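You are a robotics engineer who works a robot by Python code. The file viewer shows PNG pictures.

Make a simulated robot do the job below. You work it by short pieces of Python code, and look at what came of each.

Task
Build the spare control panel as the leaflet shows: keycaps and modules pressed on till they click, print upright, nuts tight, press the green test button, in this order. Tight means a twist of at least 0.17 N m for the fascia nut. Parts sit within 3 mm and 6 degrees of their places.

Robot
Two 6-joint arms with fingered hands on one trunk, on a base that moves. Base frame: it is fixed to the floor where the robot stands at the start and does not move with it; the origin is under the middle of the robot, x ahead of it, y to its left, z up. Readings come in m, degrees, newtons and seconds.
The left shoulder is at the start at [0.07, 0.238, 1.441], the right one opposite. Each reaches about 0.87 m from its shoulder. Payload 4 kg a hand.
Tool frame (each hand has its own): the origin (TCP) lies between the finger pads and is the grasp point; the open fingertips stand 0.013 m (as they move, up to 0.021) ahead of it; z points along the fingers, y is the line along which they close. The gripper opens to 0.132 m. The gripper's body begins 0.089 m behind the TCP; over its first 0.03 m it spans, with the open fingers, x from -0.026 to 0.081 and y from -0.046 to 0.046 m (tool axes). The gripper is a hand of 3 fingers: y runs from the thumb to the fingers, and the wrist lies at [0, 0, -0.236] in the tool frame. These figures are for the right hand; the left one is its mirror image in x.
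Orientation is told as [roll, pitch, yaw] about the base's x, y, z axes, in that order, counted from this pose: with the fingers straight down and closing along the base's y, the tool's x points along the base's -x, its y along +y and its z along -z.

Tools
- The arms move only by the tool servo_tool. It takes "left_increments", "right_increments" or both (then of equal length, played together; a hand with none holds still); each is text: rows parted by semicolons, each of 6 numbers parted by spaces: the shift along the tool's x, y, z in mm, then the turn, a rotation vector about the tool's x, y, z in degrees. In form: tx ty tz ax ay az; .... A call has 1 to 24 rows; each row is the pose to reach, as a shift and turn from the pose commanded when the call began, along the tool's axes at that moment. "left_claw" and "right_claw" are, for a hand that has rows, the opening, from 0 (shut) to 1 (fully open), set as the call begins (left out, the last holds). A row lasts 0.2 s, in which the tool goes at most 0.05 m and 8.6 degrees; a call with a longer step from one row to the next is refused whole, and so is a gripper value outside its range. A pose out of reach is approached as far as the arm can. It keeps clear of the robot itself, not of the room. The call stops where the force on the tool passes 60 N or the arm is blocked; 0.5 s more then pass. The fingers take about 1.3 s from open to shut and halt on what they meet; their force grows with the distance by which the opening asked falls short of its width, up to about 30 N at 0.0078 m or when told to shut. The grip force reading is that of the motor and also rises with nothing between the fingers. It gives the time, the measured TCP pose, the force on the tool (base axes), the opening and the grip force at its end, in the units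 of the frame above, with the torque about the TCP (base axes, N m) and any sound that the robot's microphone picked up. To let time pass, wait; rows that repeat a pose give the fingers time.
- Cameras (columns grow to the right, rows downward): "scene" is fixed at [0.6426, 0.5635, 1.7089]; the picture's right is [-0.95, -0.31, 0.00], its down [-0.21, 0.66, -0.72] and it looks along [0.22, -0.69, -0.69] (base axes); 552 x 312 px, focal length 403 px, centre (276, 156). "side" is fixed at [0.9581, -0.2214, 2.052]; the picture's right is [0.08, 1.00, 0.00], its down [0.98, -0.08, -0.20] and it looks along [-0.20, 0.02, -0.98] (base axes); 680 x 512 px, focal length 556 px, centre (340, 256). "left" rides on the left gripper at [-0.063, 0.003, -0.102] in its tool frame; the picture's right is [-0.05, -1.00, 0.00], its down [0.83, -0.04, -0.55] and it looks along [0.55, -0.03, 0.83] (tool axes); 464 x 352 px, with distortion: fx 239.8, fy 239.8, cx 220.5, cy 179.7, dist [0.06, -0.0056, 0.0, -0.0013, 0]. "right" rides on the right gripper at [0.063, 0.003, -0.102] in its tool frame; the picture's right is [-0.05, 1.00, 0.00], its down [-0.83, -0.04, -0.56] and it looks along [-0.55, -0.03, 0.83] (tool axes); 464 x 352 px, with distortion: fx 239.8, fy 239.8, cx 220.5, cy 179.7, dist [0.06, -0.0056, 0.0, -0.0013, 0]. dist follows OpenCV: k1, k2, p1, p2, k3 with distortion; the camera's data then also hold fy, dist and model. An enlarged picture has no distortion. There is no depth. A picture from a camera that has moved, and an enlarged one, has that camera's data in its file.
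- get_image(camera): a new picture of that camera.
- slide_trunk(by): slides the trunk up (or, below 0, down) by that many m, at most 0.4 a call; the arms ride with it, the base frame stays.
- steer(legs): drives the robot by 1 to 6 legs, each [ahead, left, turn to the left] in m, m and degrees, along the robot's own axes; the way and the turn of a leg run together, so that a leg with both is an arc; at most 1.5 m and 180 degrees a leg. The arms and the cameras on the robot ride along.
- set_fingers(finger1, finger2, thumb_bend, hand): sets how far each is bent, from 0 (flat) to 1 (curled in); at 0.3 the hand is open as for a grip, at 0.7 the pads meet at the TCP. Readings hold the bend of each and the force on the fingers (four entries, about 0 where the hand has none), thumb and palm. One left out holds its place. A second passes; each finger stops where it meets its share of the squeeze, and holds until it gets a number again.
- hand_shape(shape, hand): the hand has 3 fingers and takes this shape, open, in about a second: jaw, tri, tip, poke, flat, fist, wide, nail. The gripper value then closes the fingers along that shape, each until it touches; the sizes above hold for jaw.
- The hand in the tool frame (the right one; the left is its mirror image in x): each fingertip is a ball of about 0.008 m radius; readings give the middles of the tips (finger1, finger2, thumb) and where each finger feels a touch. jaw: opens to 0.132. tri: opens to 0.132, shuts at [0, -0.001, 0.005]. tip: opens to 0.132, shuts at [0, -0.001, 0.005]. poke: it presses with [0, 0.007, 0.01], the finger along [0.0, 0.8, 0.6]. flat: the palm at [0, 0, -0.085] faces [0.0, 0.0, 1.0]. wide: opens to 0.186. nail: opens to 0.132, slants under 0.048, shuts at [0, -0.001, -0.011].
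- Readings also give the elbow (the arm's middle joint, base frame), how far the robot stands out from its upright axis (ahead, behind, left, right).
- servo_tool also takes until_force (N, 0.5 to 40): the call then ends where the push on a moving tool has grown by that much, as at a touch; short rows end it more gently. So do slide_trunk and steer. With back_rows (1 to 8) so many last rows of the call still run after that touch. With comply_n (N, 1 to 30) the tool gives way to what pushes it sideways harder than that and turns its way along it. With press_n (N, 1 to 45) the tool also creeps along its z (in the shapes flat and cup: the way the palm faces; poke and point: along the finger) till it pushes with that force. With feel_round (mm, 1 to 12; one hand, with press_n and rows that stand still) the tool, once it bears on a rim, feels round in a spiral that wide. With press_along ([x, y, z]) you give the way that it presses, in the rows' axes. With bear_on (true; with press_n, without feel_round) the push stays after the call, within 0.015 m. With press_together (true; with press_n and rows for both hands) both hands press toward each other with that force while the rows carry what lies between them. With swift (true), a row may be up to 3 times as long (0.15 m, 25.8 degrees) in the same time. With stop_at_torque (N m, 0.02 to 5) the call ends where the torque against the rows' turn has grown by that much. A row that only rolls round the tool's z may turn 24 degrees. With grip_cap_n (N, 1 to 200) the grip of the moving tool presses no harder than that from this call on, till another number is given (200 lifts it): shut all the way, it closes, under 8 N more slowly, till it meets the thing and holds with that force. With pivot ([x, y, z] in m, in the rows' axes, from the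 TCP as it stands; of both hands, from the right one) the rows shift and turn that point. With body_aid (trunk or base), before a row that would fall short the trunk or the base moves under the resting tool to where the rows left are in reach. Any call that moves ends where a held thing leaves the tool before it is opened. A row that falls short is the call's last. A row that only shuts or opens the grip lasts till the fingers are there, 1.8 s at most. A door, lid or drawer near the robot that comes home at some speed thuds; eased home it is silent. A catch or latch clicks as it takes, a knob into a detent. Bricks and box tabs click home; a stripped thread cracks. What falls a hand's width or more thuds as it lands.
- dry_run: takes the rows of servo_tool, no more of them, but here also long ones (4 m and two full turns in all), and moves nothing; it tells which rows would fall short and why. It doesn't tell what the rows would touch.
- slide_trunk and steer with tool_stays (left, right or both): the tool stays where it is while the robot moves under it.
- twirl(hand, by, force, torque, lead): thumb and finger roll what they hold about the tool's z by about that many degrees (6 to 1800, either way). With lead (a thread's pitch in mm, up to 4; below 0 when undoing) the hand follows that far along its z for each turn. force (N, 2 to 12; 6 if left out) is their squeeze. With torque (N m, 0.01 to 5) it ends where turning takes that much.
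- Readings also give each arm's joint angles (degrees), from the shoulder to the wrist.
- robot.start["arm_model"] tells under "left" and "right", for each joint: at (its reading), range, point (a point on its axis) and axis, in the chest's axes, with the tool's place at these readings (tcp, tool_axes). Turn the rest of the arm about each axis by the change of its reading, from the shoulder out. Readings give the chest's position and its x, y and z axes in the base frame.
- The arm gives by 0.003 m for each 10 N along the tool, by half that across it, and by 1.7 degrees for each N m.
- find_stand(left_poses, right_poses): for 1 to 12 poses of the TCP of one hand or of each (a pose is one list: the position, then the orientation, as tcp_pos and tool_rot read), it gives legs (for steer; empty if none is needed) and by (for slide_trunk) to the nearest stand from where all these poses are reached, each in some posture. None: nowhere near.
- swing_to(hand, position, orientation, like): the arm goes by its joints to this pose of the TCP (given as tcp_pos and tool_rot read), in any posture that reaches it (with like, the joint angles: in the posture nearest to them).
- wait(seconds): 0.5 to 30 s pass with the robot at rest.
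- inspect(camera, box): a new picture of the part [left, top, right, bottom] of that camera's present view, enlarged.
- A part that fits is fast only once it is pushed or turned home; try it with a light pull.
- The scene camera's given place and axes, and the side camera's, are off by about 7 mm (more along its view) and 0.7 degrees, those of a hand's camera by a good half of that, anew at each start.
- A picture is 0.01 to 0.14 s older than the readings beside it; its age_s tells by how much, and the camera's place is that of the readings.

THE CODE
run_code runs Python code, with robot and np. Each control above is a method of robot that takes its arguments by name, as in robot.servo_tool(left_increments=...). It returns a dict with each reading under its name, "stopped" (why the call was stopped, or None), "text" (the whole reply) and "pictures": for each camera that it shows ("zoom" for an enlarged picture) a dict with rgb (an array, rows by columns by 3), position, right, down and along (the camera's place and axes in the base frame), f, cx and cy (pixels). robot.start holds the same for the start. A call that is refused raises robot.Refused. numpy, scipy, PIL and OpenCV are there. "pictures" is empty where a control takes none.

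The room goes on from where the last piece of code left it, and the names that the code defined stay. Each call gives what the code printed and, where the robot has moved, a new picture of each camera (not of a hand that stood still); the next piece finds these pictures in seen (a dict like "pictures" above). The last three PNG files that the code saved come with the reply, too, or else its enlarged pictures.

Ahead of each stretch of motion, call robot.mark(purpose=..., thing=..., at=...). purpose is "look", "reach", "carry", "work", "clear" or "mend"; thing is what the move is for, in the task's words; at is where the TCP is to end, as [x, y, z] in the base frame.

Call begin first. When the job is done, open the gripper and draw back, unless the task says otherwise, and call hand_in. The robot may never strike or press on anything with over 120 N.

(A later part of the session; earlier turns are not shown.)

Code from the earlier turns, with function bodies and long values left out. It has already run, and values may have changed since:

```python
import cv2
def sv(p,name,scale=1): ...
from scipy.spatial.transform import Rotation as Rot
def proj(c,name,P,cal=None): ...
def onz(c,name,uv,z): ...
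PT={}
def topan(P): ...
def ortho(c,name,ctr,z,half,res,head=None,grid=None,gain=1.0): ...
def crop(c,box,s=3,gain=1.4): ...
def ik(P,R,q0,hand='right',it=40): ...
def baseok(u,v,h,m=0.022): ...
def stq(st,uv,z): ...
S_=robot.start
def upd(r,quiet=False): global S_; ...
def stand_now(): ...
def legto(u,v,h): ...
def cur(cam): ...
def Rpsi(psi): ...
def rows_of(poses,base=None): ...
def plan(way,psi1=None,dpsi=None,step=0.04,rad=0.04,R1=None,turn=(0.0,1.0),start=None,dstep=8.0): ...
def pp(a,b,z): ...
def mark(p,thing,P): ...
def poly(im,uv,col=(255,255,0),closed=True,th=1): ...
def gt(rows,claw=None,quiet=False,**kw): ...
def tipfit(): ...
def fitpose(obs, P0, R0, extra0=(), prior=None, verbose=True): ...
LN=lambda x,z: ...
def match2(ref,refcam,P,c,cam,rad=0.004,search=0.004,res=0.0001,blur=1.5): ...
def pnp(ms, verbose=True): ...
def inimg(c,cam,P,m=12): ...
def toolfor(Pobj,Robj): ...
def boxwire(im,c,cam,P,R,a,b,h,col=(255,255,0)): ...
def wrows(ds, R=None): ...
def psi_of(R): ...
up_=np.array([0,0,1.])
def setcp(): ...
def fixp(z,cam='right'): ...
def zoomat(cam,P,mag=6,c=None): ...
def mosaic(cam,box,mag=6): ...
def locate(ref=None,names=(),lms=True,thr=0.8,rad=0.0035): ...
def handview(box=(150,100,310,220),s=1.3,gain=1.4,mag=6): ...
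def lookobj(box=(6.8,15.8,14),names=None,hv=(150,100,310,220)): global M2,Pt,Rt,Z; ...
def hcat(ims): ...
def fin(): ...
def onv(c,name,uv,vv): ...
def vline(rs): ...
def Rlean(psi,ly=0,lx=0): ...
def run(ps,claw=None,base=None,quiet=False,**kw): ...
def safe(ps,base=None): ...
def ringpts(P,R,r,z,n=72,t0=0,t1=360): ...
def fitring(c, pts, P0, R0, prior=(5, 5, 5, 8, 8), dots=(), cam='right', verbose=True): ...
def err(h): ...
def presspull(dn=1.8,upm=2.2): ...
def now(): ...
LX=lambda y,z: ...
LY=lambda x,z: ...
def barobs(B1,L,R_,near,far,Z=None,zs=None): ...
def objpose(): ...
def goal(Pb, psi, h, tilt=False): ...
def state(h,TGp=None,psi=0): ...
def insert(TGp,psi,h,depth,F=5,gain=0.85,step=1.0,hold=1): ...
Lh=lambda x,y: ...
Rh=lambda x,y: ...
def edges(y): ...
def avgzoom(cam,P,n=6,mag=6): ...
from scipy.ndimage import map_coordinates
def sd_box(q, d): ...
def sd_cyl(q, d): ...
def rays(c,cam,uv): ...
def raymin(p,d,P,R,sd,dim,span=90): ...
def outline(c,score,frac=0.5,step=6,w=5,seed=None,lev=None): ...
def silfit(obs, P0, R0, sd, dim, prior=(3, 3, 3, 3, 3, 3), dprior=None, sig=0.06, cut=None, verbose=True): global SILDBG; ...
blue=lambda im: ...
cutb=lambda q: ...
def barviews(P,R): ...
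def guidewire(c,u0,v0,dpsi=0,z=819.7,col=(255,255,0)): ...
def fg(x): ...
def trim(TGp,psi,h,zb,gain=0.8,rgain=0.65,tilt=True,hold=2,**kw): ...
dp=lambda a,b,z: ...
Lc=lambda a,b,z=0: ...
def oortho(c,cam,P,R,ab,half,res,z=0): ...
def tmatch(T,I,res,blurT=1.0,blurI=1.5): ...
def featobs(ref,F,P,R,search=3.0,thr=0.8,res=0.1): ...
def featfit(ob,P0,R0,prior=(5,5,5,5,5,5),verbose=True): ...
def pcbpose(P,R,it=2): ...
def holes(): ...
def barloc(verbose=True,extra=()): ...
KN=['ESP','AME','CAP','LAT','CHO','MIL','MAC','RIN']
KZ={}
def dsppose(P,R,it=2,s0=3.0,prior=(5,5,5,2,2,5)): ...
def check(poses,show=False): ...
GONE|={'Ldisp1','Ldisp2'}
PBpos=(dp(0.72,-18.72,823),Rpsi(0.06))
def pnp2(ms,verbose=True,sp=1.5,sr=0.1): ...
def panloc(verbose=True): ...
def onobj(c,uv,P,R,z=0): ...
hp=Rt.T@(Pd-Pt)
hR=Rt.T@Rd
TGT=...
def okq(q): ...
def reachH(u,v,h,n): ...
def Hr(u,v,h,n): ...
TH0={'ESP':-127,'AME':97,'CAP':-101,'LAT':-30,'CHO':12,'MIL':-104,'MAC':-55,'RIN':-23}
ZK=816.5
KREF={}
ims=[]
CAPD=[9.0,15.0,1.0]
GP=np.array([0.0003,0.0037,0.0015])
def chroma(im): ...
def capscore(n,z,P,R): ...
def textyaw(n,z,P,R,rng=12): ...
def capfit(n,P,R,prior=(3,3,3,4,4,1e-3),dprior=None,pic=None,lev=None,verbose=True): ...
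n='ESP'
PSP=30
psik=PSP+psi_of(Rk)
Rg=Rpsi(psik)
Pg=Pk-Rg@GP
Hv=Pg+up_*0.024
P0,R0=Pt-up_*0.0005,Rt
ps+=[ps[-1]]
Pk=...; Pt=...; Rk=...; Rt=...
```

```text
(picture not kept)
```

```python
def irls(g,PR,scales=(10,5,3,2,1.5,1.5),h=1e-2):
    x=np.zeros(len(PR)); PR=np.array(PR,float)
    for fs in scales:
        r=g(x); J=np.stack([(g(x+e*h)-r)/h for e in np.eye(len(x))],1); w=1/(1+(r/fs)**2)**2; Hh=J.T@(J*w[:,None])+np.diag(1/PR**2)
        x=x-np.linalg.solve(Hh,J.T@(w*r)+x/PR**2)
    return x,np.sqrt(np.diag(np.linalg.inv(Hh))),g(x)
def hulledges(z,X3,w,n=110,ming=1.2):
    uv=proj(z,'right',X3); hl=cv2.convexHull(uv.astype(np.float32))[:,0].astype(float); hl=np.vstack([hl,hl[:1]]); s=np.r_[0,np.cumsum(np.linalg.norm(np.diff(hl,axis=0),axis=1))]
    f=lambda t:np.c_[np.interp(t%s[-1],s,hl[:,0]),np.interp(t%s[-1],s,hl[:,1])]; t=np.linspace(0,s[-1],n,endpoint=False); p=f(t); tg=f(t+4)-f(t-4); tg/=np.linalg.norm(tg,axis=1)[:,None]; nn=np.c_[-tg[:,1],tg[:,0]]
    im=cv2.GaussianBlur(np.sqrt(z['rgb'].astype(np.float32))*16,(0,0),0.9); x=np.arange(-w-2,w+2.01,.25); out=[]
    for a,b,c_ in zip(p,nn,tg):
        if not(w+3<a[0]<im.shape[1]-w-3 and w+3<a[1]<im.shape[0]-w-3): continue
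        pr=sum(np.stack([map_coordinates(im[...,k],[a[1]+x*b[1]+o*c_[1]-.5,a[0]+x*b[0]+o*c_[0]-.5],order=1) for k in range(3)],1) for o in(-2,0,2))/3
        d=np.gradient(pr,axis=0)*4; g=np.sqrt(d.mean(1)**2+6*((d-d.mean(1,keepdims=True))**2).mean(1)); k=np.argmax(g*np.exp(-(x/w)**2*.7))
        if g[k]<ming or k<6 or k>len(x)-7: continue
        gg=np.maximum(g[k-6:k+7]-.5*g[k],0); out.append(a+b*(gg@x[k-6:k+7]/gg.sum()))
    return np.array(out)
def tiltR(R0,a,b): return R0@Rot.from_rotvec([a,b,0],degrees=True).as_matrix()
def cylfit(z,P0,R0,dim0,prior,dprior,ws=(16,8,4,3),sd=None,pts=None,sig=0.1):
    sd=sd or sd_cyl; dim0=np.array(dim0,float); x=np.zeros(5+len(dim0)); mk=lambda x:(P0+R0@x[:3]/1000,tiltR(R0,x[3],x[4]),dim0+x[5:])
    pts=pts or (lambda P,R,d:np.vstack([ringpts(P,R,d[0]-d[2]*.3,d[2]*.3),ringpts(P,R,d[0]-d[2]*.3,d[1]-d[2]*.3)]))
    for w in ws:
        P,R,d=mk(x); uv=hulledges(z,pts(P,R,d),w); p,dd=rays(z,'right',uv)
        def g(y): P,R,d=mk(y); return raymin(p,dd,P,R,sd,d,span=40)[0]/sig
        x,sg,e=irls(g,np.r_[prior,dprior],scales=(15,8,4,2,1.5,1.2))
    return (*mk(x),uv,e*sig,x,sg)
def capfit(n,P,R,prior=(3,3,3,4,4),dprior=(1e-3,)*3,pic=None,verbose=True,ws=(16,8,4,3)):
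    z=zoomat('right',P+R@np.array([0,0,0.006]),mag=5)
    P,R,dm,uv,e,x,sg=cylfit(z,P,R,CAPD,prior,dprior,ws)
    th=textyaw(n,z,P,R); R=R@Rot.from_euler('z',-th,degrees=True).as_matrix()
    if pic:
        c0=proj(z,'right',P+R@np.array([0,0,0.006])); l,t=int(max(0,c0[0]-190)),int(max(0,c0[1]-150)); cc=crop(z,(l,t,l+380,t+300),2,1.6); im=cc['rgb']
        for a,e_ in zip(uv,e): cv2.circle(im,(int((a[0]-l)*2),int((a[1]-t)*2)),2,(255,0,255) if abs(e_)>.15 else (0,255,255),-1)
        for zz in (0,dm[1]): poly(im,proj(cc,'right',ringpts(P,R,dm[0],zz)),(255,255,0))
        poly(im,proj(cc,'right',np.array([P+R@Lc(-8,-2.6),P+R@Lc(8,-2.6)])),(255,0,0),closed=False); sv(im,pic)
    fin()
    if verbose: print('cap fit',np.round(x[:5],2),'+-',np.round(sg[:5],2),'dim',np.round(dm,2),'in %d/%d'%((np.abs(e)<.15).sum(),len(e)),'| at',np.round(topan(P)*1000,2),'text psi %.1f'%psi_of(R),'in tool',np.round(Rt.T@(P-Pt)*1000,2),'axis',np.round(np.degrees(Rt.T@R[:,2])[:2],2))
    return P,R
Pk,Rk=capfit(n,KREF[n][2],KREF[n][3],prior=(3,3,0.05,.1,.1),dprior=[.3,1,.5],pic='a.png')
```

```text
cap fit [ 0.09 -0.19 -0.   -0.06  0.05] +- [0.12 0.08 0.05 0.09 0.1 ] dim [ 8.93 15.93  0.63] in 100/110 | at [214.81 291.   816.5 ] text psi -129.3 in tool [-1.02  3.95 27.12] axis [0.33 0.07]
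at 180 s; pictures: a.png, z.png
```

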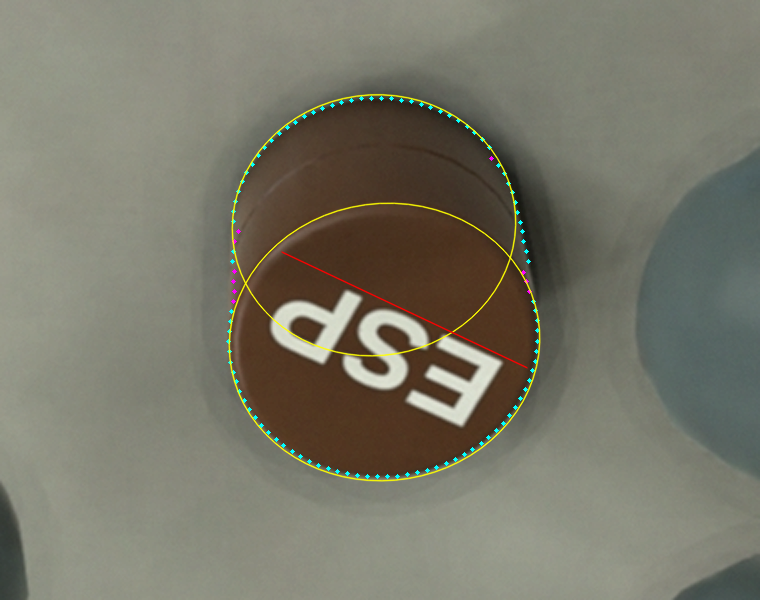

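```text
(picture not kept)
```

```python
CAPD=[8.93,15.95,0.63]
def descend_cap(n,Pk,Rk,Rg=None,gp=None):
    global Pt,Rt
    gp=GP if gp is None else gp; Rg=Rt@Rot.from_rotvec(Rot.from_matrix(Rt.T@Rg).as_rotvec()*0.7).as_matrix() if Rg is not None else Rt
    Pg=Pk-Rg@gp+up_*0.0005; lat=(Pg-Pt)*np.array([1,1,0]); Pg=Pg-lat*0.15; dz=Pt[2]-Pg[2]
    mark('reach','keycap '+n,Pg)
    ps=[(Pg+up_*dz*f,Rg) for f in (0.8,0.5,0.22,0.06,0,0)]
    run(ps,until_force=4)
    Pt,Rt=locate(); return capfit(n,Pk,Rk,prior=(3,3,2,.2,.2),pic='a.png')
Pk,Rk=descend_cap(n,Pk,Rk,Rpsi(psik))
```

```text
t 181.6 stop None | pan [218.4 286.6 817.8] rpy [0.0, 0.0] psi -99.7 F [0.1, 0.2, 0.1] T [0.0, 0.05, -0.01] w 0.0314 gf 0.1 q [-5.8, 48.7, 0.0, 51.7, 58.8, -60.7, 25.0] H 1.4352
   extra {"right joints allow a turn about the tool's z of": [140.0, -190.0]}
pnp [-2.29 -0.4   0.06] [ 0.01 -0.03 -0.  ] LESP(-0.1,-0.0)
tool [215.38 286.48 816.9 ] psi -99.65 reading [218.4 286.6 817.8]
cap fit [-0.06  0.12  0.32 -0.08  0.09] +- [0.08 0.05 0.12 0.15 0.18] dim [ 8.93 15.95  0.63] in 103/110 | at [214.93 291.05 816.18] text psi -129.2 in tool [1.21 4.43 0.73] axis [0.03 0.18]
at 182 s; pictures: scene, right, side, a.png, z.png
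```

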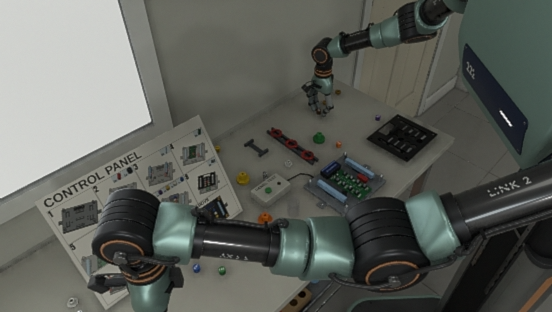

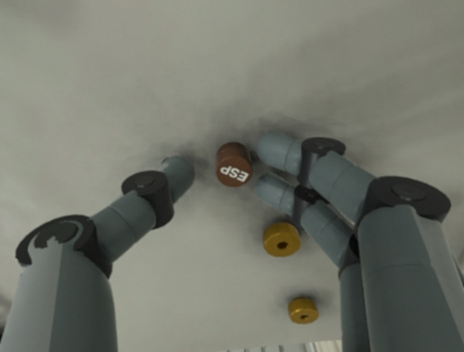

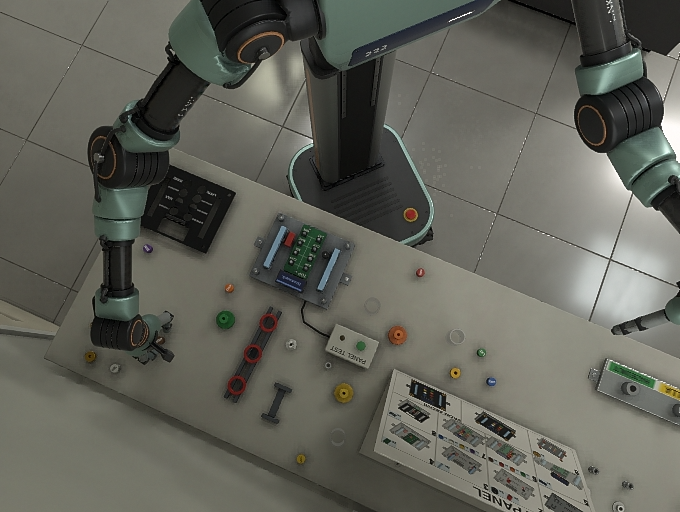

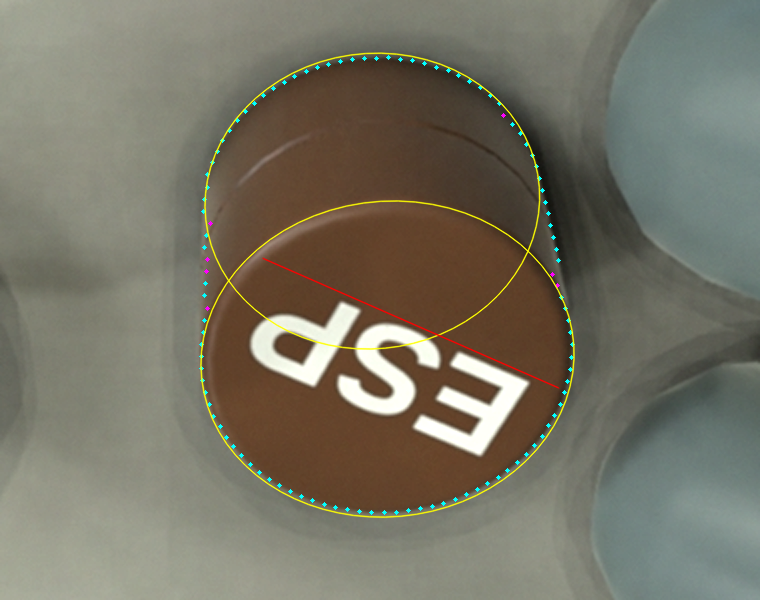

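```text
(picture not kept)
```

```python
def grip_cap(n,Pk,Rk,cap=7):
    global Pt,Rt,hp,hR
    e=(Rt.T@(Pk-Pt)-GP)*1000; d=np.array([e[0],e[1],e[2] if abs(e[2])>1.2 else 0])*0.8
    if np.abs(d).max()>1.0: gt([tuple(d)]*2,quiet=True); d=d*0
    gt([tuple(d)]*3,claw=0,grip_cap_n=cap); GONE.add('L'+n)
    Pt,Rt=locate(); Pk,Rk=capfit(n,Pt+Rt@np.r_[GP[:2],(Rt.T@(Pk-Pt))[2]],Rk,pic='a.png'); hp=Rt.T@(Pk-Pt); hR=Rt.T@Rk
    print(S_['right_fingertips'],S_['right_finger forces']); return Pk,Rk
Pk,Rk=grip_cap(n,Pk,Rk)
```

```text
t 183.3 stop None | pan [217.2 287.7 818.5] rpy [0.0, 0.0] psi -99.7 F [0.0, 0.0, 1.7] T [0.02, 0.0, -0.01] w 0.0111 gf 7.0 q [-5.7, 48.7, 0.0, 51.8, 58.7, -60.8, 25.2] H 1.4352
   extra {'left_mean force': [-0.01, 0.14, -0.12], 'right_mean force': [-0.11, 0.07, 0.08], 'right_touch': [[0.0074, 0.0092, 0.0044], [-0.0064, 0.0063, 0.0046], [-0.0005, -0.0058, 0.0038]], "right joints allow a turn about the tool's z of": [140.0, -190.0]}
no landmarks
tool [216.1  288.54 817.95] psi -99.61 reading [217.2 287.7 818.5]
cap fit [-0.98 -0.49  0.37  3.97  1.82] +- [0.3  0.21 0.34 0.75 0.92] dim [ 8.93 15.95  0.63] in 68/81 | at [216.87 291.23 815.8 ] text psi -129.7 in tool [-0.31  2.79  2.14] axis [ 3.63 -2.35]
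[[0.0116, 0.0133, 0.0044], [-0.0118, 0.011, 0.0047], [-0.0007, -0.0133, 0.0031]] [2.8, 2.4, 0.0, 0.0, 5.0, 0.1]
at 183 s; pictures: scene, right, side, a.png, z.png
```

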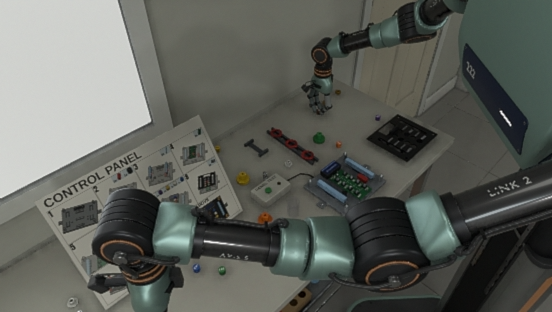

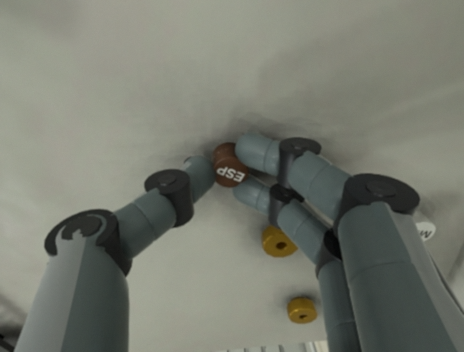

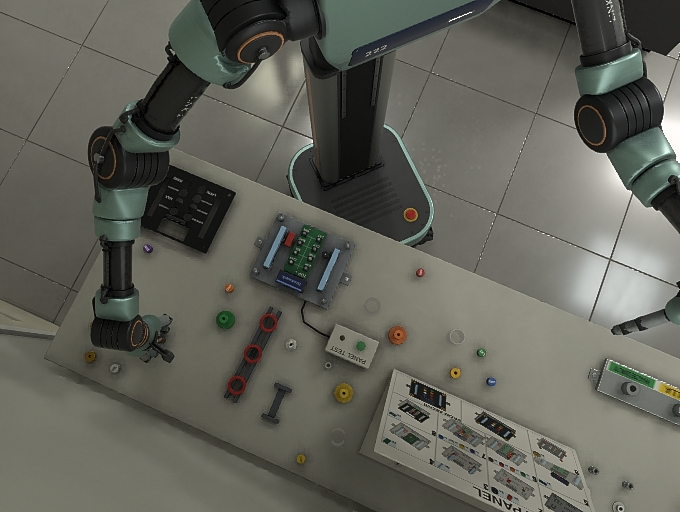

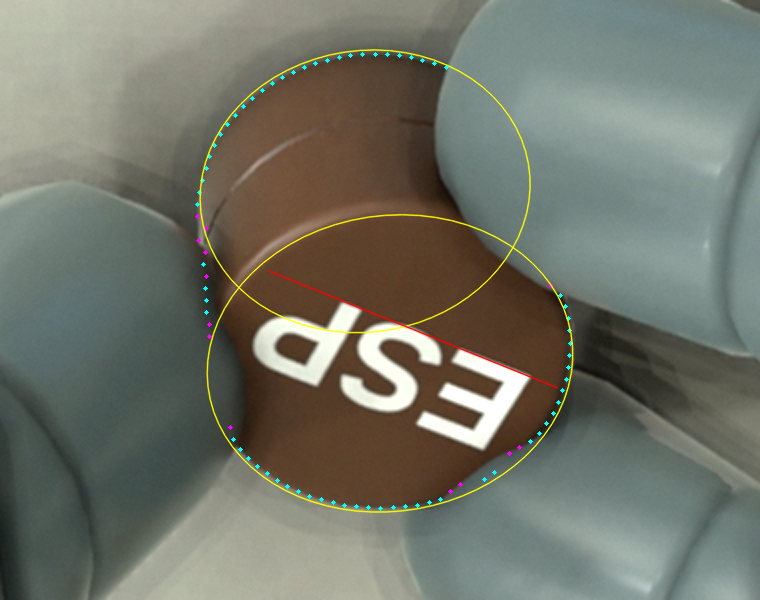

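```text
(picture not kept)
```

```python
def fingermask(z,uv,margin=1.6):
    p,d=rays(z,'right',uv); keep=np.ones(len(uv),bool)
    for t,r_,sg in zip(S_['right_fingertips'],(7.7,7.7,8.7),(1,1,-1)):
        for k in (0,4,8,13):
            X=Pt+Rt@(np.array(t)+np.array([0,sg*0.72,-0.69])*k/1000); dist=np.linalg.norm(np.cross(X-p,d),axis=1)*1000
            along=((X-p)*d).sum(1)
            if t[0]<-0.006 and k==0: keep&=dist>r_-1.5     # far finger: its ball is behind the cap
            else: keep&=dist>r_+margin
    return keep
KHR={}
TXT=[(-4.3,0),(0,0),(4.3,0)]
def capfit(n,P0,R0,prior=(3,3,3,4,4,10),pic=None,verbose=True,ws=(16,8,4,3),held=False,keepref=False):
    z=zoomat('right',P0+R0@np.array([0,0,0.006]),mag=5); d0=np.array(CAPD); x=np.zeros(6)
    ref=KHR.get(n,KREF[n]); hand=n in KHR
    mk=lambda x:(P0+R0@x[:3]/1000,R0@Rot.from_rotvec(x[3:6],degrees=True).as_matrix())
    for it,w in enumerate(ws):
        P,R=mk(x); uv=hulledges(z,np.vstack([ringpts(P,R,d0[0]-.2,.2),ringpts(P,R,d0[0]-.2,d0[1]-.2)]),w)
        if held: uv=uv[fingermask(z,uv)]
        p,dd=rays(z,'right',uv); tx=[]
        for ab in TXT:
            off,s=tmatch(oortho(*ref,ab,2.9,0.05),oortho(z,'right',P,R,ab,2.9+(2.0 if it==0 else 0.8),0.05),0.05,1.5,1.5 if hand else 4)
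            if s>0.75: tx.append((Lc(*ab),proj(z,'right',P+R@Lc(ab[0]+off[0],ab[1]+off[1]))))
        k=np.linalg.norm(P-z['position'])*1000/z['f']/(0.02 if hand else 0.3)
        def g(y):
            P,R=mk(y); return np.concatenate([raymin(p,dd,P,R,sd_cyl,d0,span=40)[0]/0.1]+[(proj(z,'right',P+R@m)-q)*k for m,q in tx])
        x,sg,e=irls(g,prior,scales=(100,30,10,4,2,1.5,1.5))
    P,R=mk(x); e=e[:len(uv)]*0.1
    if not hand: R=R@Rot.from_euler('z',-textyaw(n,z,P,R),degrees=True).as_matrix()
    if keepref: KHR[n]=(z,'right',P,R)
    if pic:
        c0=proj(z,'right',P+R@np.array([0,0,0.006])); l,t=int(max(0,c0[0]-190)),int(max(0,c0[1]-150)); cc=crop(z,(l,t,l+380,t+300),2,1.6); im=cc['rgb']
        for a,e_ in zip(uv,e): cv2.circle(im,(int((a[0]-l)*2),int((a[1]-t)*2)),2,(255,0,255) if abs(e_)>.15 else (0,255,255),-1)
        for zz in (0,d0[1]): poly(im,proj(cc,'right',ringpts(P,R,d0[0],zz)),(255,255,0))
        poly(im,proj(cc,'right',np.array([P+R@Lc(-8,-2.6),P+R@Lc(8,-2.6)])),(255,0,0),closed=False); sv(im,pic)
    fin()
    if verbose: print('cap fit',np.round(x,2),'+-',np.round(sg,2),'in %d/%d tx %d'%((np.abs(e)<.15).sum(),len(e),len(tx)),'| at',np.round(topan(P)*1000,2),'text psi %.1f'%psi_of(R),'in tool',np.round(Rt.T@(P-Pt)*1000,2),'axis',np.round(np.degrees(Rt.T@R[:,2])[:2],2))
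    return P,R
Pk,Rk=capfit(n,Pt+Rt@np.array([0.0003,0.003,0.001]),KREF[n][3],prior=(3,3,0.6,4,4,10),pic='a.png',held=True)
```

```text
cap fit [ 0.   -0.34  0.35  2.53  0.04 -0.27] +- [0.29 0.22 0.35 0.7  0.85 3.16] in 46/46 tx 3 | at [216.09 291.28 816.6 ] text psi -128.9 in tool [0.47 2.7  1.35] axis [ 1.33 -2.17]
at 183 s; pictures: a.png, z.png
```

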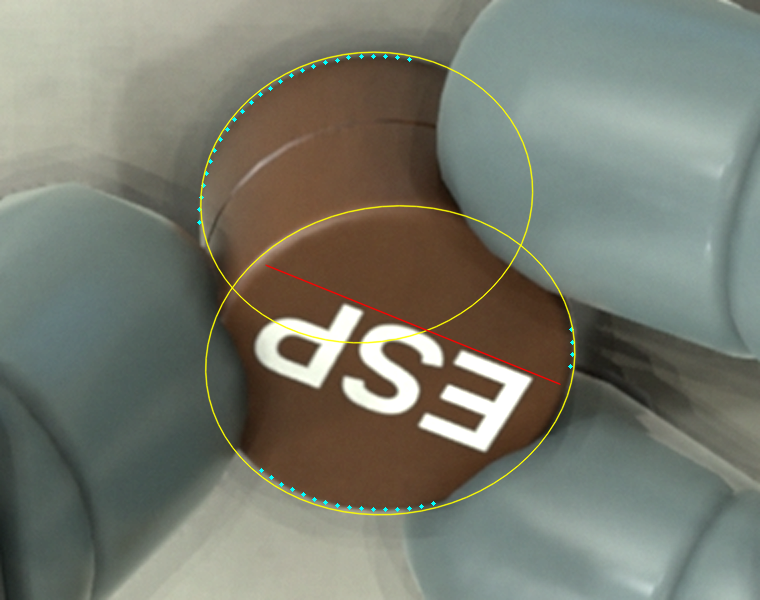

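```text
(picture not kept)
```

```python
hp=Rt.T@(Pk-Pt); hR=Rt.T@Rk
KEY={'ESP':(-18,36),'AME':(-18,12),'CAP':(-18,-12),'LAT':(-18,-36),'CHO':(18,36),'MIL':(18,12),'MAC':(18,-12),'RIN':(18,-36)}
keyuv=lambda n: topan(PBpos[0]+PBpos[1]@Lc(*KEY[n]))[:2]*1000
def carry_plan(n,via=(),zc=874,zb=840,lift=0.03,turn=(0.08,0.9),dpsi=None):
    T=keyuv(n); Pg,Rg=goal(pp(T[0],T[1],zb),0,16,tilt=True); top=Pg.copy(); top[2]=zc/1000
    ps=plan([Pt+up_*lift]+list(via)+[top,Pg+up_*0.004],R1=Rg,dpsi=(psi_of(Rg)-psi_of(Rt)+180)%360-180 if dpsi is None else dpsi,start=(Pt,Rt),rad=0.025,turn=turn)+[(Pg,Rg),(Pg,Rg)]
    print([tuple(int(x) for x in np.round(topan(p[0])*1000)) for p in ps]); return ps
def keystate(n,pic='a.png',fit=True):
    global Pt,Rt,hp,hR
    Pt,Rt=panloc()
    if fit:
        P,R=capfit(n,*objpose(),prior=(1,1,0.5,2,2,5),held=True,pic=pic,ws=(8,4,3)); hp=Rt.T@(P-Pt); hR=Rt.T@R
    return state(16,keyuv(n),0)
ps=carry_plan(n,via=[pp(130,190,868)])
if safe(ps):
    mark('carry','brown keycap ESP',ps[-1][0])
    r=run(ps); bot=keystate(n)
```

```text
[(215, 287, 838), (202, 272, 851), (189, 257, 854), (176, 243, 857), (163, 228, 860), (151, 214, 863), (138, 199, 866), (125, 184, 868), (113, 170, 869), (100, 155, 869), (87, 140, 870), (75, 125, 870), (62, 110, 871), (49, 95, 871), (37, 80, 872), (24, 65, 872), (11, 50, 873), (-7, 28, 873), (-15, 19, 861), (-15, 19, 857), (-15, 19, 857)]
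rows 21 ik err 0.0001 qmin [-28.  15.   0.  57.  15. -86. -66.] qmax [ -8.  55.   0. 115.  62. -62.  30.] qend [-25.  15.   0. 112.  15. -84. -66.]
t 187.8 stop None | pan [-14.2  18.5 857.5] rpy [2.4, -1.2] psi 29.3 F [0.9, 0.3, 1.2] T [0.01, -0.04, -0.01] w 0.011 gf 6.9 q [-25.9, 15.1, 0.0, 112.9, 15.3, -84.2, -66.0] H 1.4357
   extra {'right_touch': [[0.0075, 0.0089, 0.0056], [-0.0057, 0.0075, 0.0045], [0.0, -0.0061, 0.0041]], "right joints allow a turn about the tool's z of": [230.0, -100.0]}
pnp [0.07 0.21 0.25] [-0.    0.01 -0.01] n 13 med 0.012 out 0 tool [-16.16  18.25 857.94] psi 29.35
cap fit [ 0.05  0.23 -0.14  0.67  0.65  0.44] +- [0.24 0.19 0.28 0.6  0.74 2.71] in 46/46 tx 3 | at [-18.57  16.46 856.83] text psi -0.5 in tool [0.4  2.93 1.22] axis [ 2.22 -2.43]
bottom [-18.43  16.22 840.84] rot [0.54 0.86 0.47] off [-0.78 -0.85]
at 188 s; pictures: scene, right, side, a.png, z.png
```

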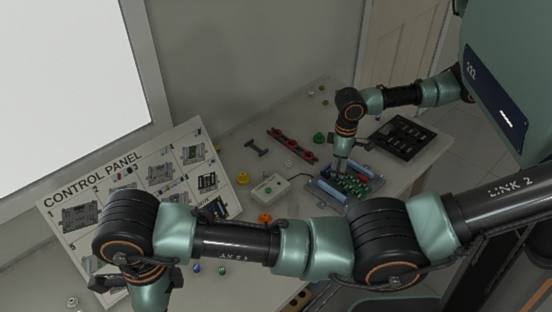

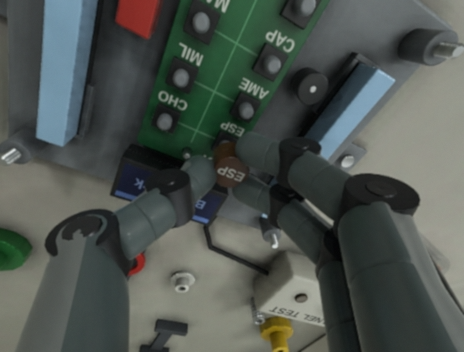

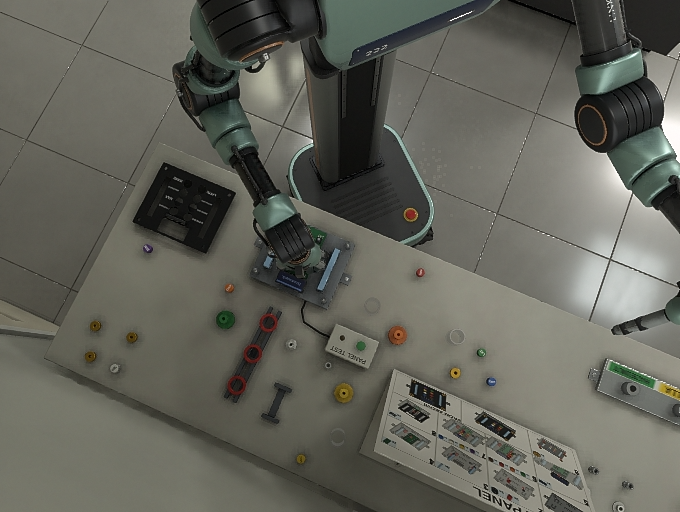

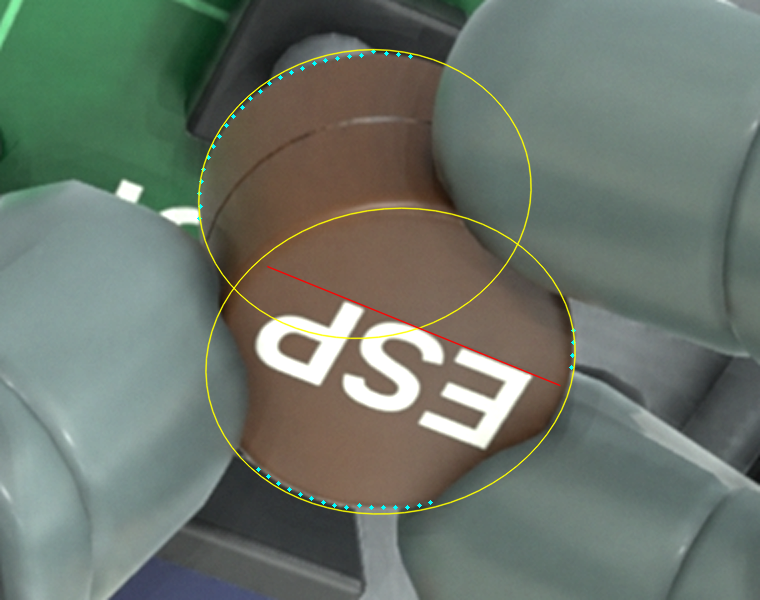

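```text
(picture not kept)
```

```python
def press_cap(n,bot,F=8,zend=823.5,gain=0.85):
    T=keyuv(n); e=(T-bot[:2])*gain; Po,Ro=objpose(); dpsi=-psi_of(Ro)*0.7; z0=bot[2]
    zs=[z0-(z0-836)*f for f in (0.4,0.8,1.0)]+list(np.arange(834.5,zend-.01,-1.2))
    mark('work','keycap '+n,Pt-up_*(z0-827.5)/1000)
    return gt(wrows([(e[0],e[1],z-z0,dpsi) for z in zs],Rt),until_force=F)
r=press_cap(n,bot); bot=keystate(n)
```

```text
t 190.6 stop None | pan [-15.4  18.2 843. ] rpy [2.4, -1.1] psi 29.6 F [0.0, -2.9, 7.6] T [0.02, 0.0, 0.03] w 0.0111 gf 7.4 q [-25.2, 14.0, 0.0, 109.8, 14.4, -82.0, -67.7] H 1.4346
   extra {'right_touch': [[0.0067, 0.0084, 0.0033], [-0.0063, 0.0073, 0.0056], [0.0, -0.0066, 0.004]], "right joints allow a turn about the tool's z of": [240.0, -100.0]}
pnp [-0.32  0.1  -0.56] [-0.04 -0.24  0.48] n 12 med 0.027 out 0 tool [-16.1   18.44 843.25] psi 29.21
cap fit [-0.58 -0.06 -0.77  1.39  0.67  0.23] +- [0.23 0.19 0.26 0.65 0.83 2.75] in 38/38 tx 3 | at [-18.46  17.24 842.91] text psi -0.8 in tool [-0.1   2.62  0.46] axis [ 3.49 -3.3 ]
bottom [-17.93  16.79 826.92] rot [1.9  1.63 0.87] off [-0.28 -0.28]
at 191 s; pictures: scene, right, side, a.png, z.png
```

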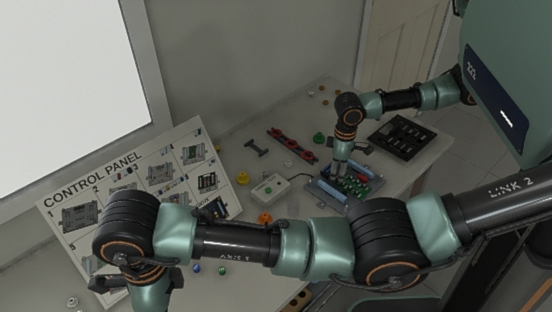

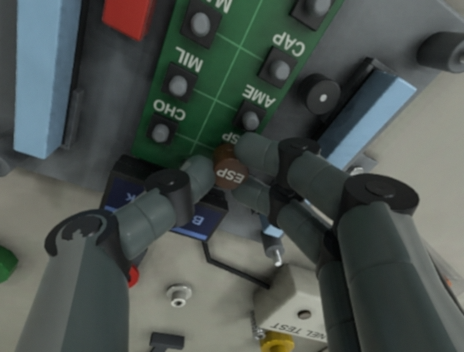

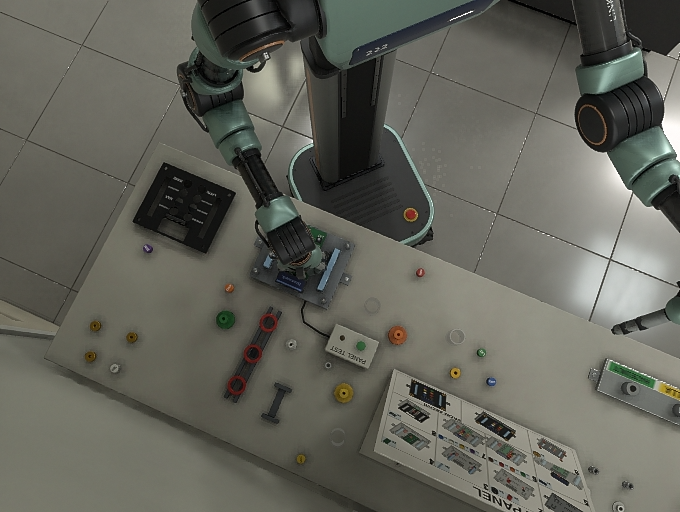

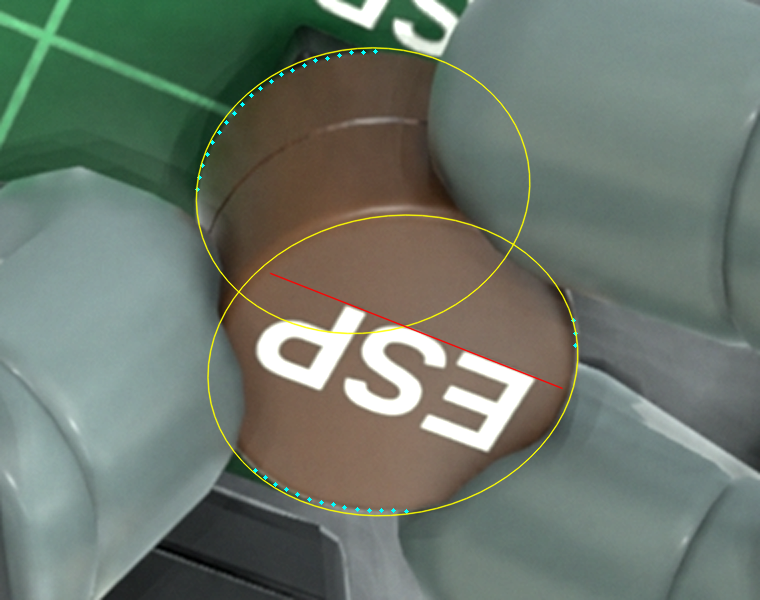

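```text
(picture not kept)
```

```python
r=gt(wrows([(0.5,0.25,0),(0.5,0.25,-0.7),(0.5,0.25,-1.4),(0.5,0.25,-2.1),(0.5,0.25,-2.8),(0.5,0.25,-3.5)],Rt),claw=0,grip_cap_n=10,until_force=6); print(r['right_finger forces']); bot=keystate(n)
```

```text
t 192.1 stop None | pan [-14.4  18.5 841.5] rpy [2.3, -1.2] psi 29.7 F [2.4, -3.7, 9.0] T [-0.06, 0.0, -0.01] w 0.0108 gf 9.9 q [-25.2, 13.9, 0.0, 109.5, 14.3, -81.6, -67.8] H 1.4345
   extra {'right_touch': [[0.007, 0.0079, 0.0038], [-0.0069, 0.0063, 0.0041], [0.0004, -0.0066, 0.0037]], "right joints allow a turn about the tool's z of": [240.0, -100.0], 'heard': 'snap'}
[4.6, 6.0, 0.0, 0.1, 11.5, 0.1]
pnp [-1.59  0.33 -1.31] [-0.02 -0.26  0.51] n 12 med 0.030 out 0 tool [-16.01  18.7  841.76] psi 29.23
cap fit [-0.21 -0.22 -0.59 -0.27  0.45  0.09] +- [0.23 0.2  0.24 0.64 0.84 2.82] in 41/41 tx 3 | at [-18.16  17.73 842.  ] text psi -1.2 in tool [-0.21  2.36 -0.14] axis [ 3.74 -2.84]
bottom [-17.72  17.2  826.02] rot [1.6  1.86 1.21] off [-0.07  0.14]
at 192 s; pictures: scene, side, a.png, z.png
```

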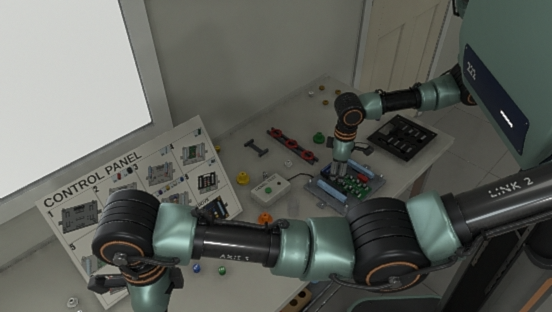

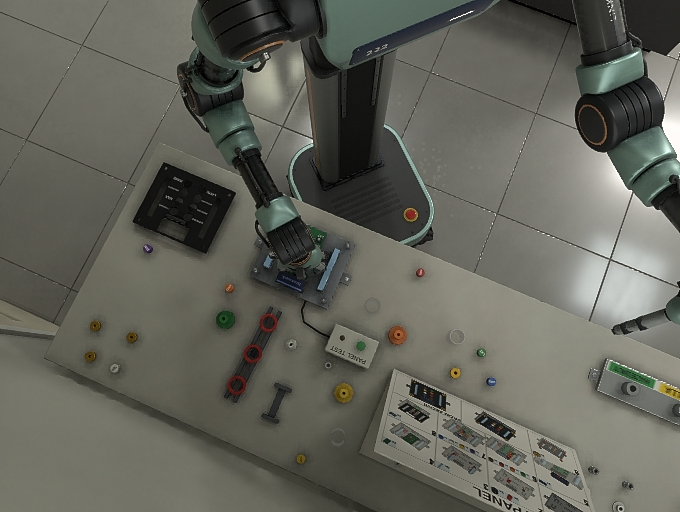

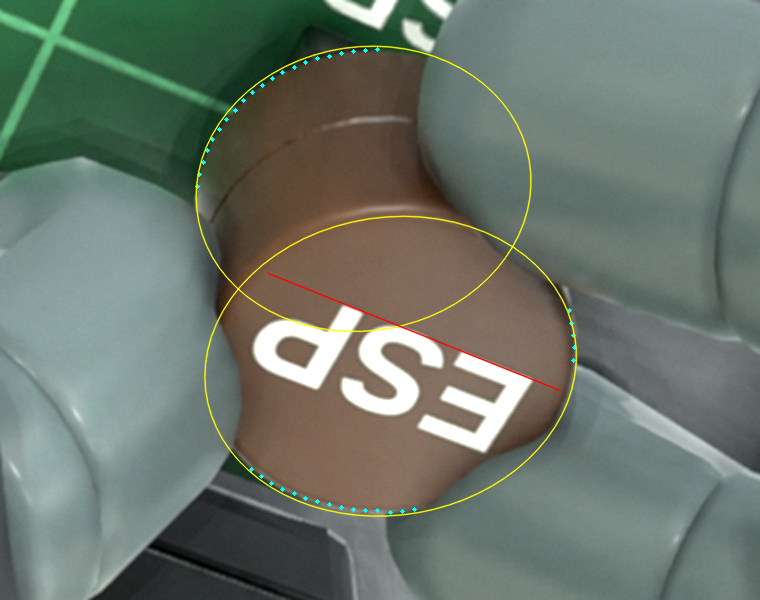

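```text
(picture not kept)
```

```python
def release_cap(n,lift=None):
    F=S_['right_ft_force'][2]; up=max(0,(F-1.5)*0.5)
    mark('clear','keycap '+n,Pt+up_*0.03)
    if up>0.6: gt(wrows([(0,0,up)],Rt),quiet=True); print('unloaded',S_['right_ft_force'])
    rows=[(0,0,0),(0,0,0)]+([(0,0,z) for z in lift] if lift else [])
    return gt(wrows(rows,Rt),claw=0.175,grip_cap_n=8)
release_cap(n)
r=upd(robot.slide_trunk(by=0.052))
mark('reach','red keycap AME',KREF['AME'][2])
leg=legto(-0.03,-0.375,58); print(leg)
r=upd(robot.steer(legs=[leg])); print(np.round(stand_now(),3))
SP=avgzoom('side',dp(0,-5,822),2); sv(ortho(SP,'side',dp(0,0,842),0.842,(0.05,0.075),0.00015,gain=1.5),'a.png'); fin()
```

```text
unloaded [1.0, -0.9, 1.9]
t 194.7 stop None | pan [-13.5  18.6 841.8] rpy [2.4, -1.1] psi 29.7 F [0.0, -1.0, 2.6] T [-0.05, -0.01, -0.01] w 0.0227 gf 0.0 q [-25.4, 14.3, 0.0, 109.6, 14.7, -81.6, -67.6] H 1.4352
   extra {'left_mean force': [0.06, 0.05, 0.02], 'right_mean force': [0.8, 0.05, 0.75], 'right_touch': [None, None, [-0.0044, -0.0215, 0.0142]], "right joints allow a turn about the tool's z of": [240.0, -100.0]}
t 195.9 stop None | pan [-14.5  19.9 893.8] rpy [2.4, -1.1] psi 29.7 F [0.8, 0.5, 0.0] T [0.02, 0.02, 0.01] w 0.0218 gf 0.1 q [-25.2, 14.2, 0.0, 109.3, 14.7, -81.5, -67.7] H 1.4887
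[0.034532471821578814, 0.007441933618316585, 10.582518645262503]
t 197.7 stop None | pan [-119.7   23.9  893. ] rpy [2.2, -1.3] psi 40.3 F [0.4, 0.1, -0.5] T [0.01, -0.02, -0.01] w 0.0218 gf 0.1 q [-25.5, 14.2, 0.0, 109.5, 14.5, -81.2, -67.7] H 1.4883
[-0.032 -0.371 58.117  1.488]
frame diff 0.7975729549632353
at 198 s; pictures: scene, right, left, side, a.png, z.png
```

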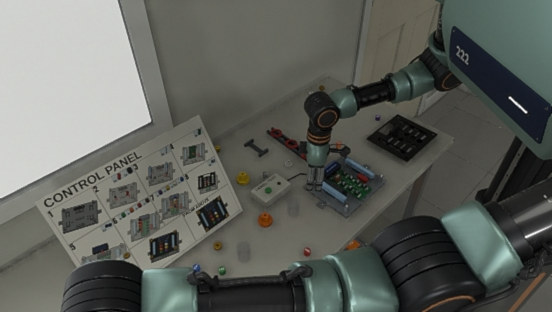

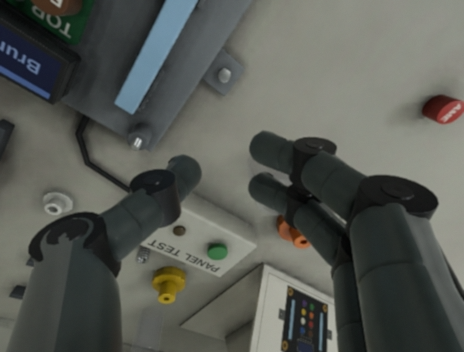

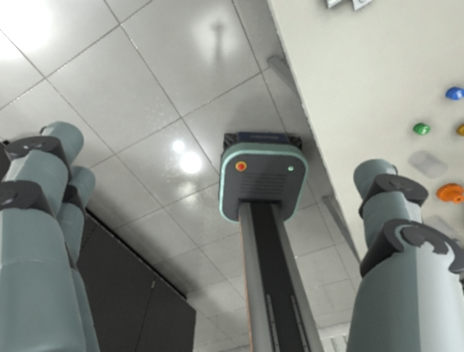

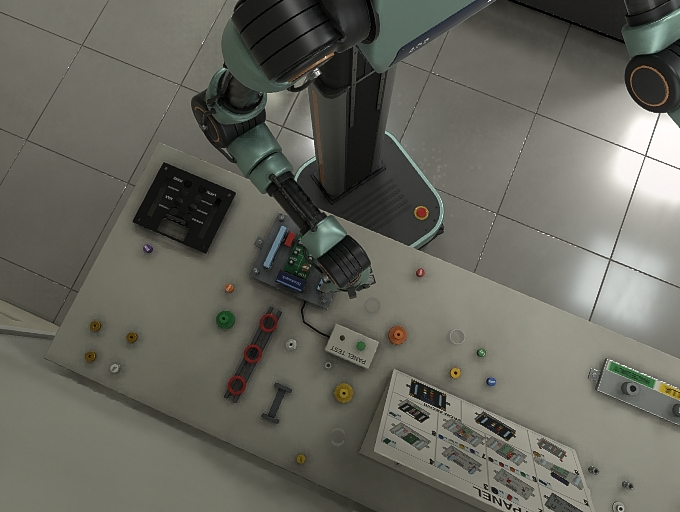

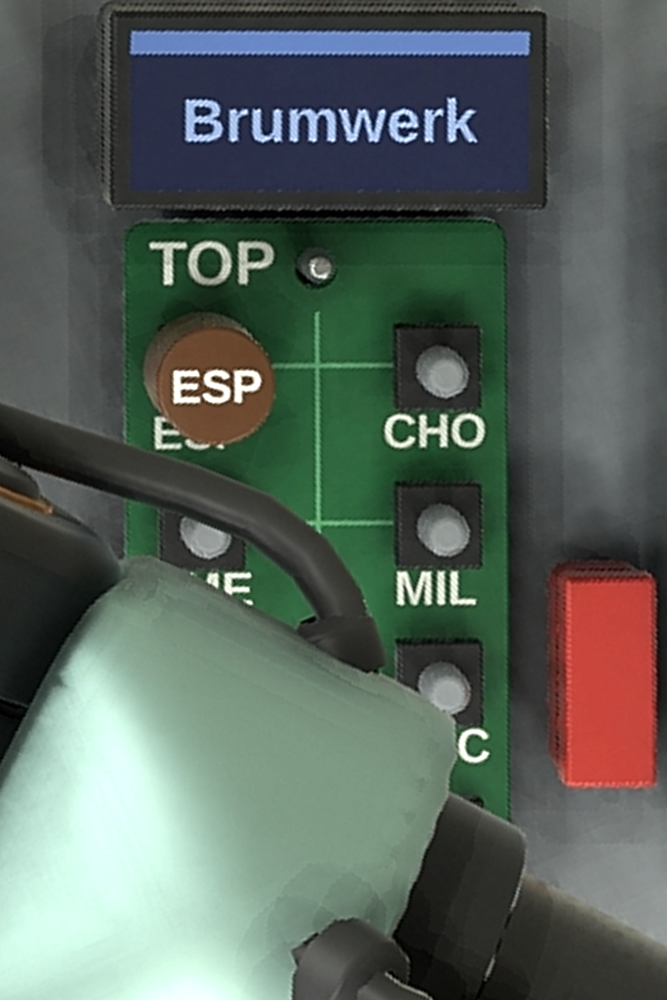

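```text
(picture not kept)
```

```python
def hover_cap(n,PSP,via=(),start=None,Rg=None,dpsi=None,turn=(0.0,0.92),hz=0.024,go_=True,rad=0.03):
    global Pt,Rt,psik
    Pk,Rk=KREF[n][2],KREF[n][3]; psik=PSP+psi_of(Rk); Rg=Rpsi(psik) if Rg is None else Rg; Pg=Pk-Rg@GP; Hv=Pg+up_*hz
    P0,R0=start or now()
    ps=plan(list(via)+[Hv],R1=Rg,dpsi=(psi_of(Rg)-psi_of(R0)+180)%360-180 if dpsi is None else dpsi,start=(P0,R0),turn=turn,rad=rad); ps+=[ps[-1]]
    print([tuple(int(x) for x in np.round(topan(p[0])*1000)) for p in ps])
    if not safe(ps,base=(P0,R0)) or not go_: return None,None
    mark('reach','keycap '+n,Hv)
    r=run(ps,base=(P0,R0),claw=0.225)
    if r['stopped'] or any('out of reach' in k for k in r): return None,None
    Pt,Rt=locate(); return capfit(n,Pk,Rk,prior=(3,3,0.7,.15,.15,3),pic='a.png',ws=(30,16,8,4,3))
GONE.add('LAME')
n='AME'
Pk,Rk=hover_cap(n,23,via=[pp(-235,-66,872)])
```

```text
[(-128, 19, 891), (-141, 9, 889), (-153, -1, 887), (-165, -11, 885), (-178, -21, 882), (-190, -30, 880), (-202, -40, 878), (-215, -50, 876), (-227, -59, 871), (-239, -67, 864), (-250, -73, 854), (-261, -77, 842), (-261, -77, 842)]
rows 13 ik err 0.0000 qmin [ -24.  -17.    0.   85.  -17.  -85. -153.] qmax [ -9.  12.   0. 108.  12. -76. -73.] qend [  -9.  -17.    0.   85.  -17.  -76. -153.]
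right hand would fall short: row 8, 9, 10, 11, 12, 13 (row 8: the arm would meet the robot's body; short by 0.006 m and 3.0 degrees; no clear posture reaches the last pose from here; it does with the base 0.071 m ahead and 0.071 to the left; it does with the tool turned by [10.0, 11.0, 0.0] degrees about the base axes; with body_aid the robot looks for a place from which the rows are in reach)
right fingertips at the last pose, as now bent (base frame): [[0.736, -0.031, 0.838], [0.734, -0.007, 0.838], [0.775, -0.016, 0.839]]
at 198 s; pictures: scene, side
```

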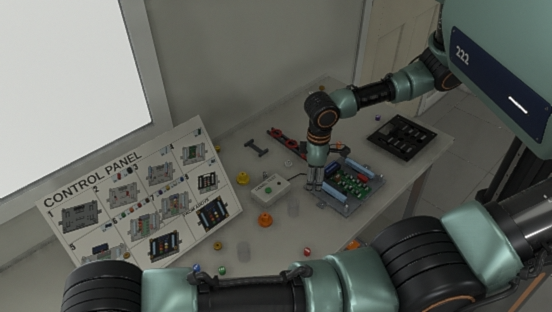

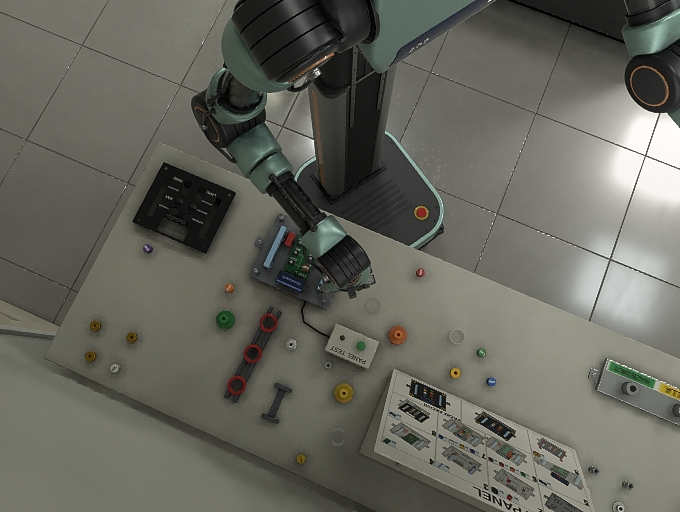

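```python
P0,R0=now()
def drytest(P,R,n=10):
    ps=plan([P],R1=R,dpsi=(psi_of(R)-psi_of(R0)+180)%360-180,start=(P0,R0),step=0.02)[:60]
    k=max(1,int(np.ceil(len(ps)/24))); ps=ps[::-1][::k][::-1]
    t=robot.dry_run(right_increments=rows_of(ps,base=(P0,R0)))['text']
    C=np.array(S_['chest position']); A=np.array(S_['chest axes']).T; q=np.array(S_['right_joint angles'],float); Q=[]
    for P_,R_ in ps: q,e=ik(A.T@(P_-C),A.T@R_,q); Q.append(q.copy())
    import re; m=re.search(r'short: row (\d+)',t)
    print(np.round(topan(P)*1000), 'OK qend' if not m else 'fail at',np.round(Q[int(m.group(1))-1 if m else -1]), t[t.find('(row'):][:60] if m else '')
for X in [(-260,-77,842),(-260,-20,842),(-330,0,870),(-448,33,900),(-448,33,960),(-490,83,1000),(-100,-90,850),(-83,-68,845),(-18,-54,843)]: drytest(pp(*X),Rpsi(30))
sdv=cur('side')
for uv in [(507,0),(645,52),(680,30)]: print([np.round(topan(onz(sdv,'side',uv,z))*1000) for z in (0,0.8)])
print(S_['left_tcp_pos'],np.round(topan(np.array(S_['left_tcp_pos']))*1000),S_['stands out'])
for h in (66,70,74,78,82,86):
    print(h,baseok(-0.032,-0.371,h),[stq((-0.032,-0.371,h,H_),(-260,-78),z) for H_,z in ((1.488,.818),(1.488,.86))])
sv(cur('left'),'a.png',2)
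```

```text
[-260.  -77.  842.] fail at [-14. -11.   0.  94. -10. -79. -65.] (row 7: the arm would meet the robot's body; short by 0.007 
[-260.  -20.  842.] OK qend [ -4.  -9.   0.  82.  -9. -78. -61.] 
[-330.   -0.  870.] fail at [  8. -10.   0.  74. -10. -82. -59.] (row 12: the arm would meet the robot's body; short by 0.006
[-448.   33.  900.] OK qend [ 36. -11.   0.  38.  -9. -74. -53.] 
[-448.   33.  960.] fail at [ 17. -10.   0.  75. -10. -92. -61.] (row 14: the arm would meet the robot's body; short by 0.018
[-490.   83. 1000.] OK qend [ 47.  -9.   0.  37.  -6. -85. -55.] 
[-100.  -90.  850.] OK qend [-34.  -8.   0. 107.  -7. -73. -64.] 
[-83. -68. 845.] OK qend [-34.  -1.   0. 106.  -1. -72. -62.] 
[-18. -54. 843.] OK qend [-42.   9.   0. 108.   7. -66. -59.] 
[array([ -215., -1485.,     0.]), array([-200., -829.,  800.])]
[array([ -817., -1484.,     0.]), array([-568., -828.,  800.])]
[array([ -920., -1639.,     0.]), array([-631., -923.,  800.])]
[0.8351, 0.4571, 1.1327] [-716. -227. 1133.] [0.745, 0.265, 0.321, 0.374]
66 True [array([-11.96,  -9.65,  85.13,  73.24,   1.17,  67.82]), array([-14.39, -11.3 ,  95.05,  80.57,   1.18,  66.04])]
70 True [array([-14.29,  -6.44,  87.7 ,  73.43,   1.17,  70.91]), array([-16.65,  -7.59,  97.55,  80.83,   1.17,  69.69])]
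74 True [array([-16.79,  -3.15,  90.06,  73.27,   1.17,  74.31]), array([-19.15,  -3.73,  99.86,  80.69,   1.18,  73.69])]
78 True [array([-19.47,   0.2 ,  92.19,  72.72,   1.18,  77.99]), array([-21.89,   0.24, 101.96,  80.07,   1.18,  78.03])]
82 True [array([-22.34,   3.58,  94.1 ,  71.76,   1.18,  81.92]), array([-24.89,   4.29, 103.86,  78.93,   1.19,  82.67])]
86 True [array([-25.4 ,   6.94,  95.79,  70.35,   1.19,  86.07]), array([-28.15,   8.36, 105.54,  77.24,   1.19,  87.56])]
at 198 s; pictures: scene, side, a.png
```

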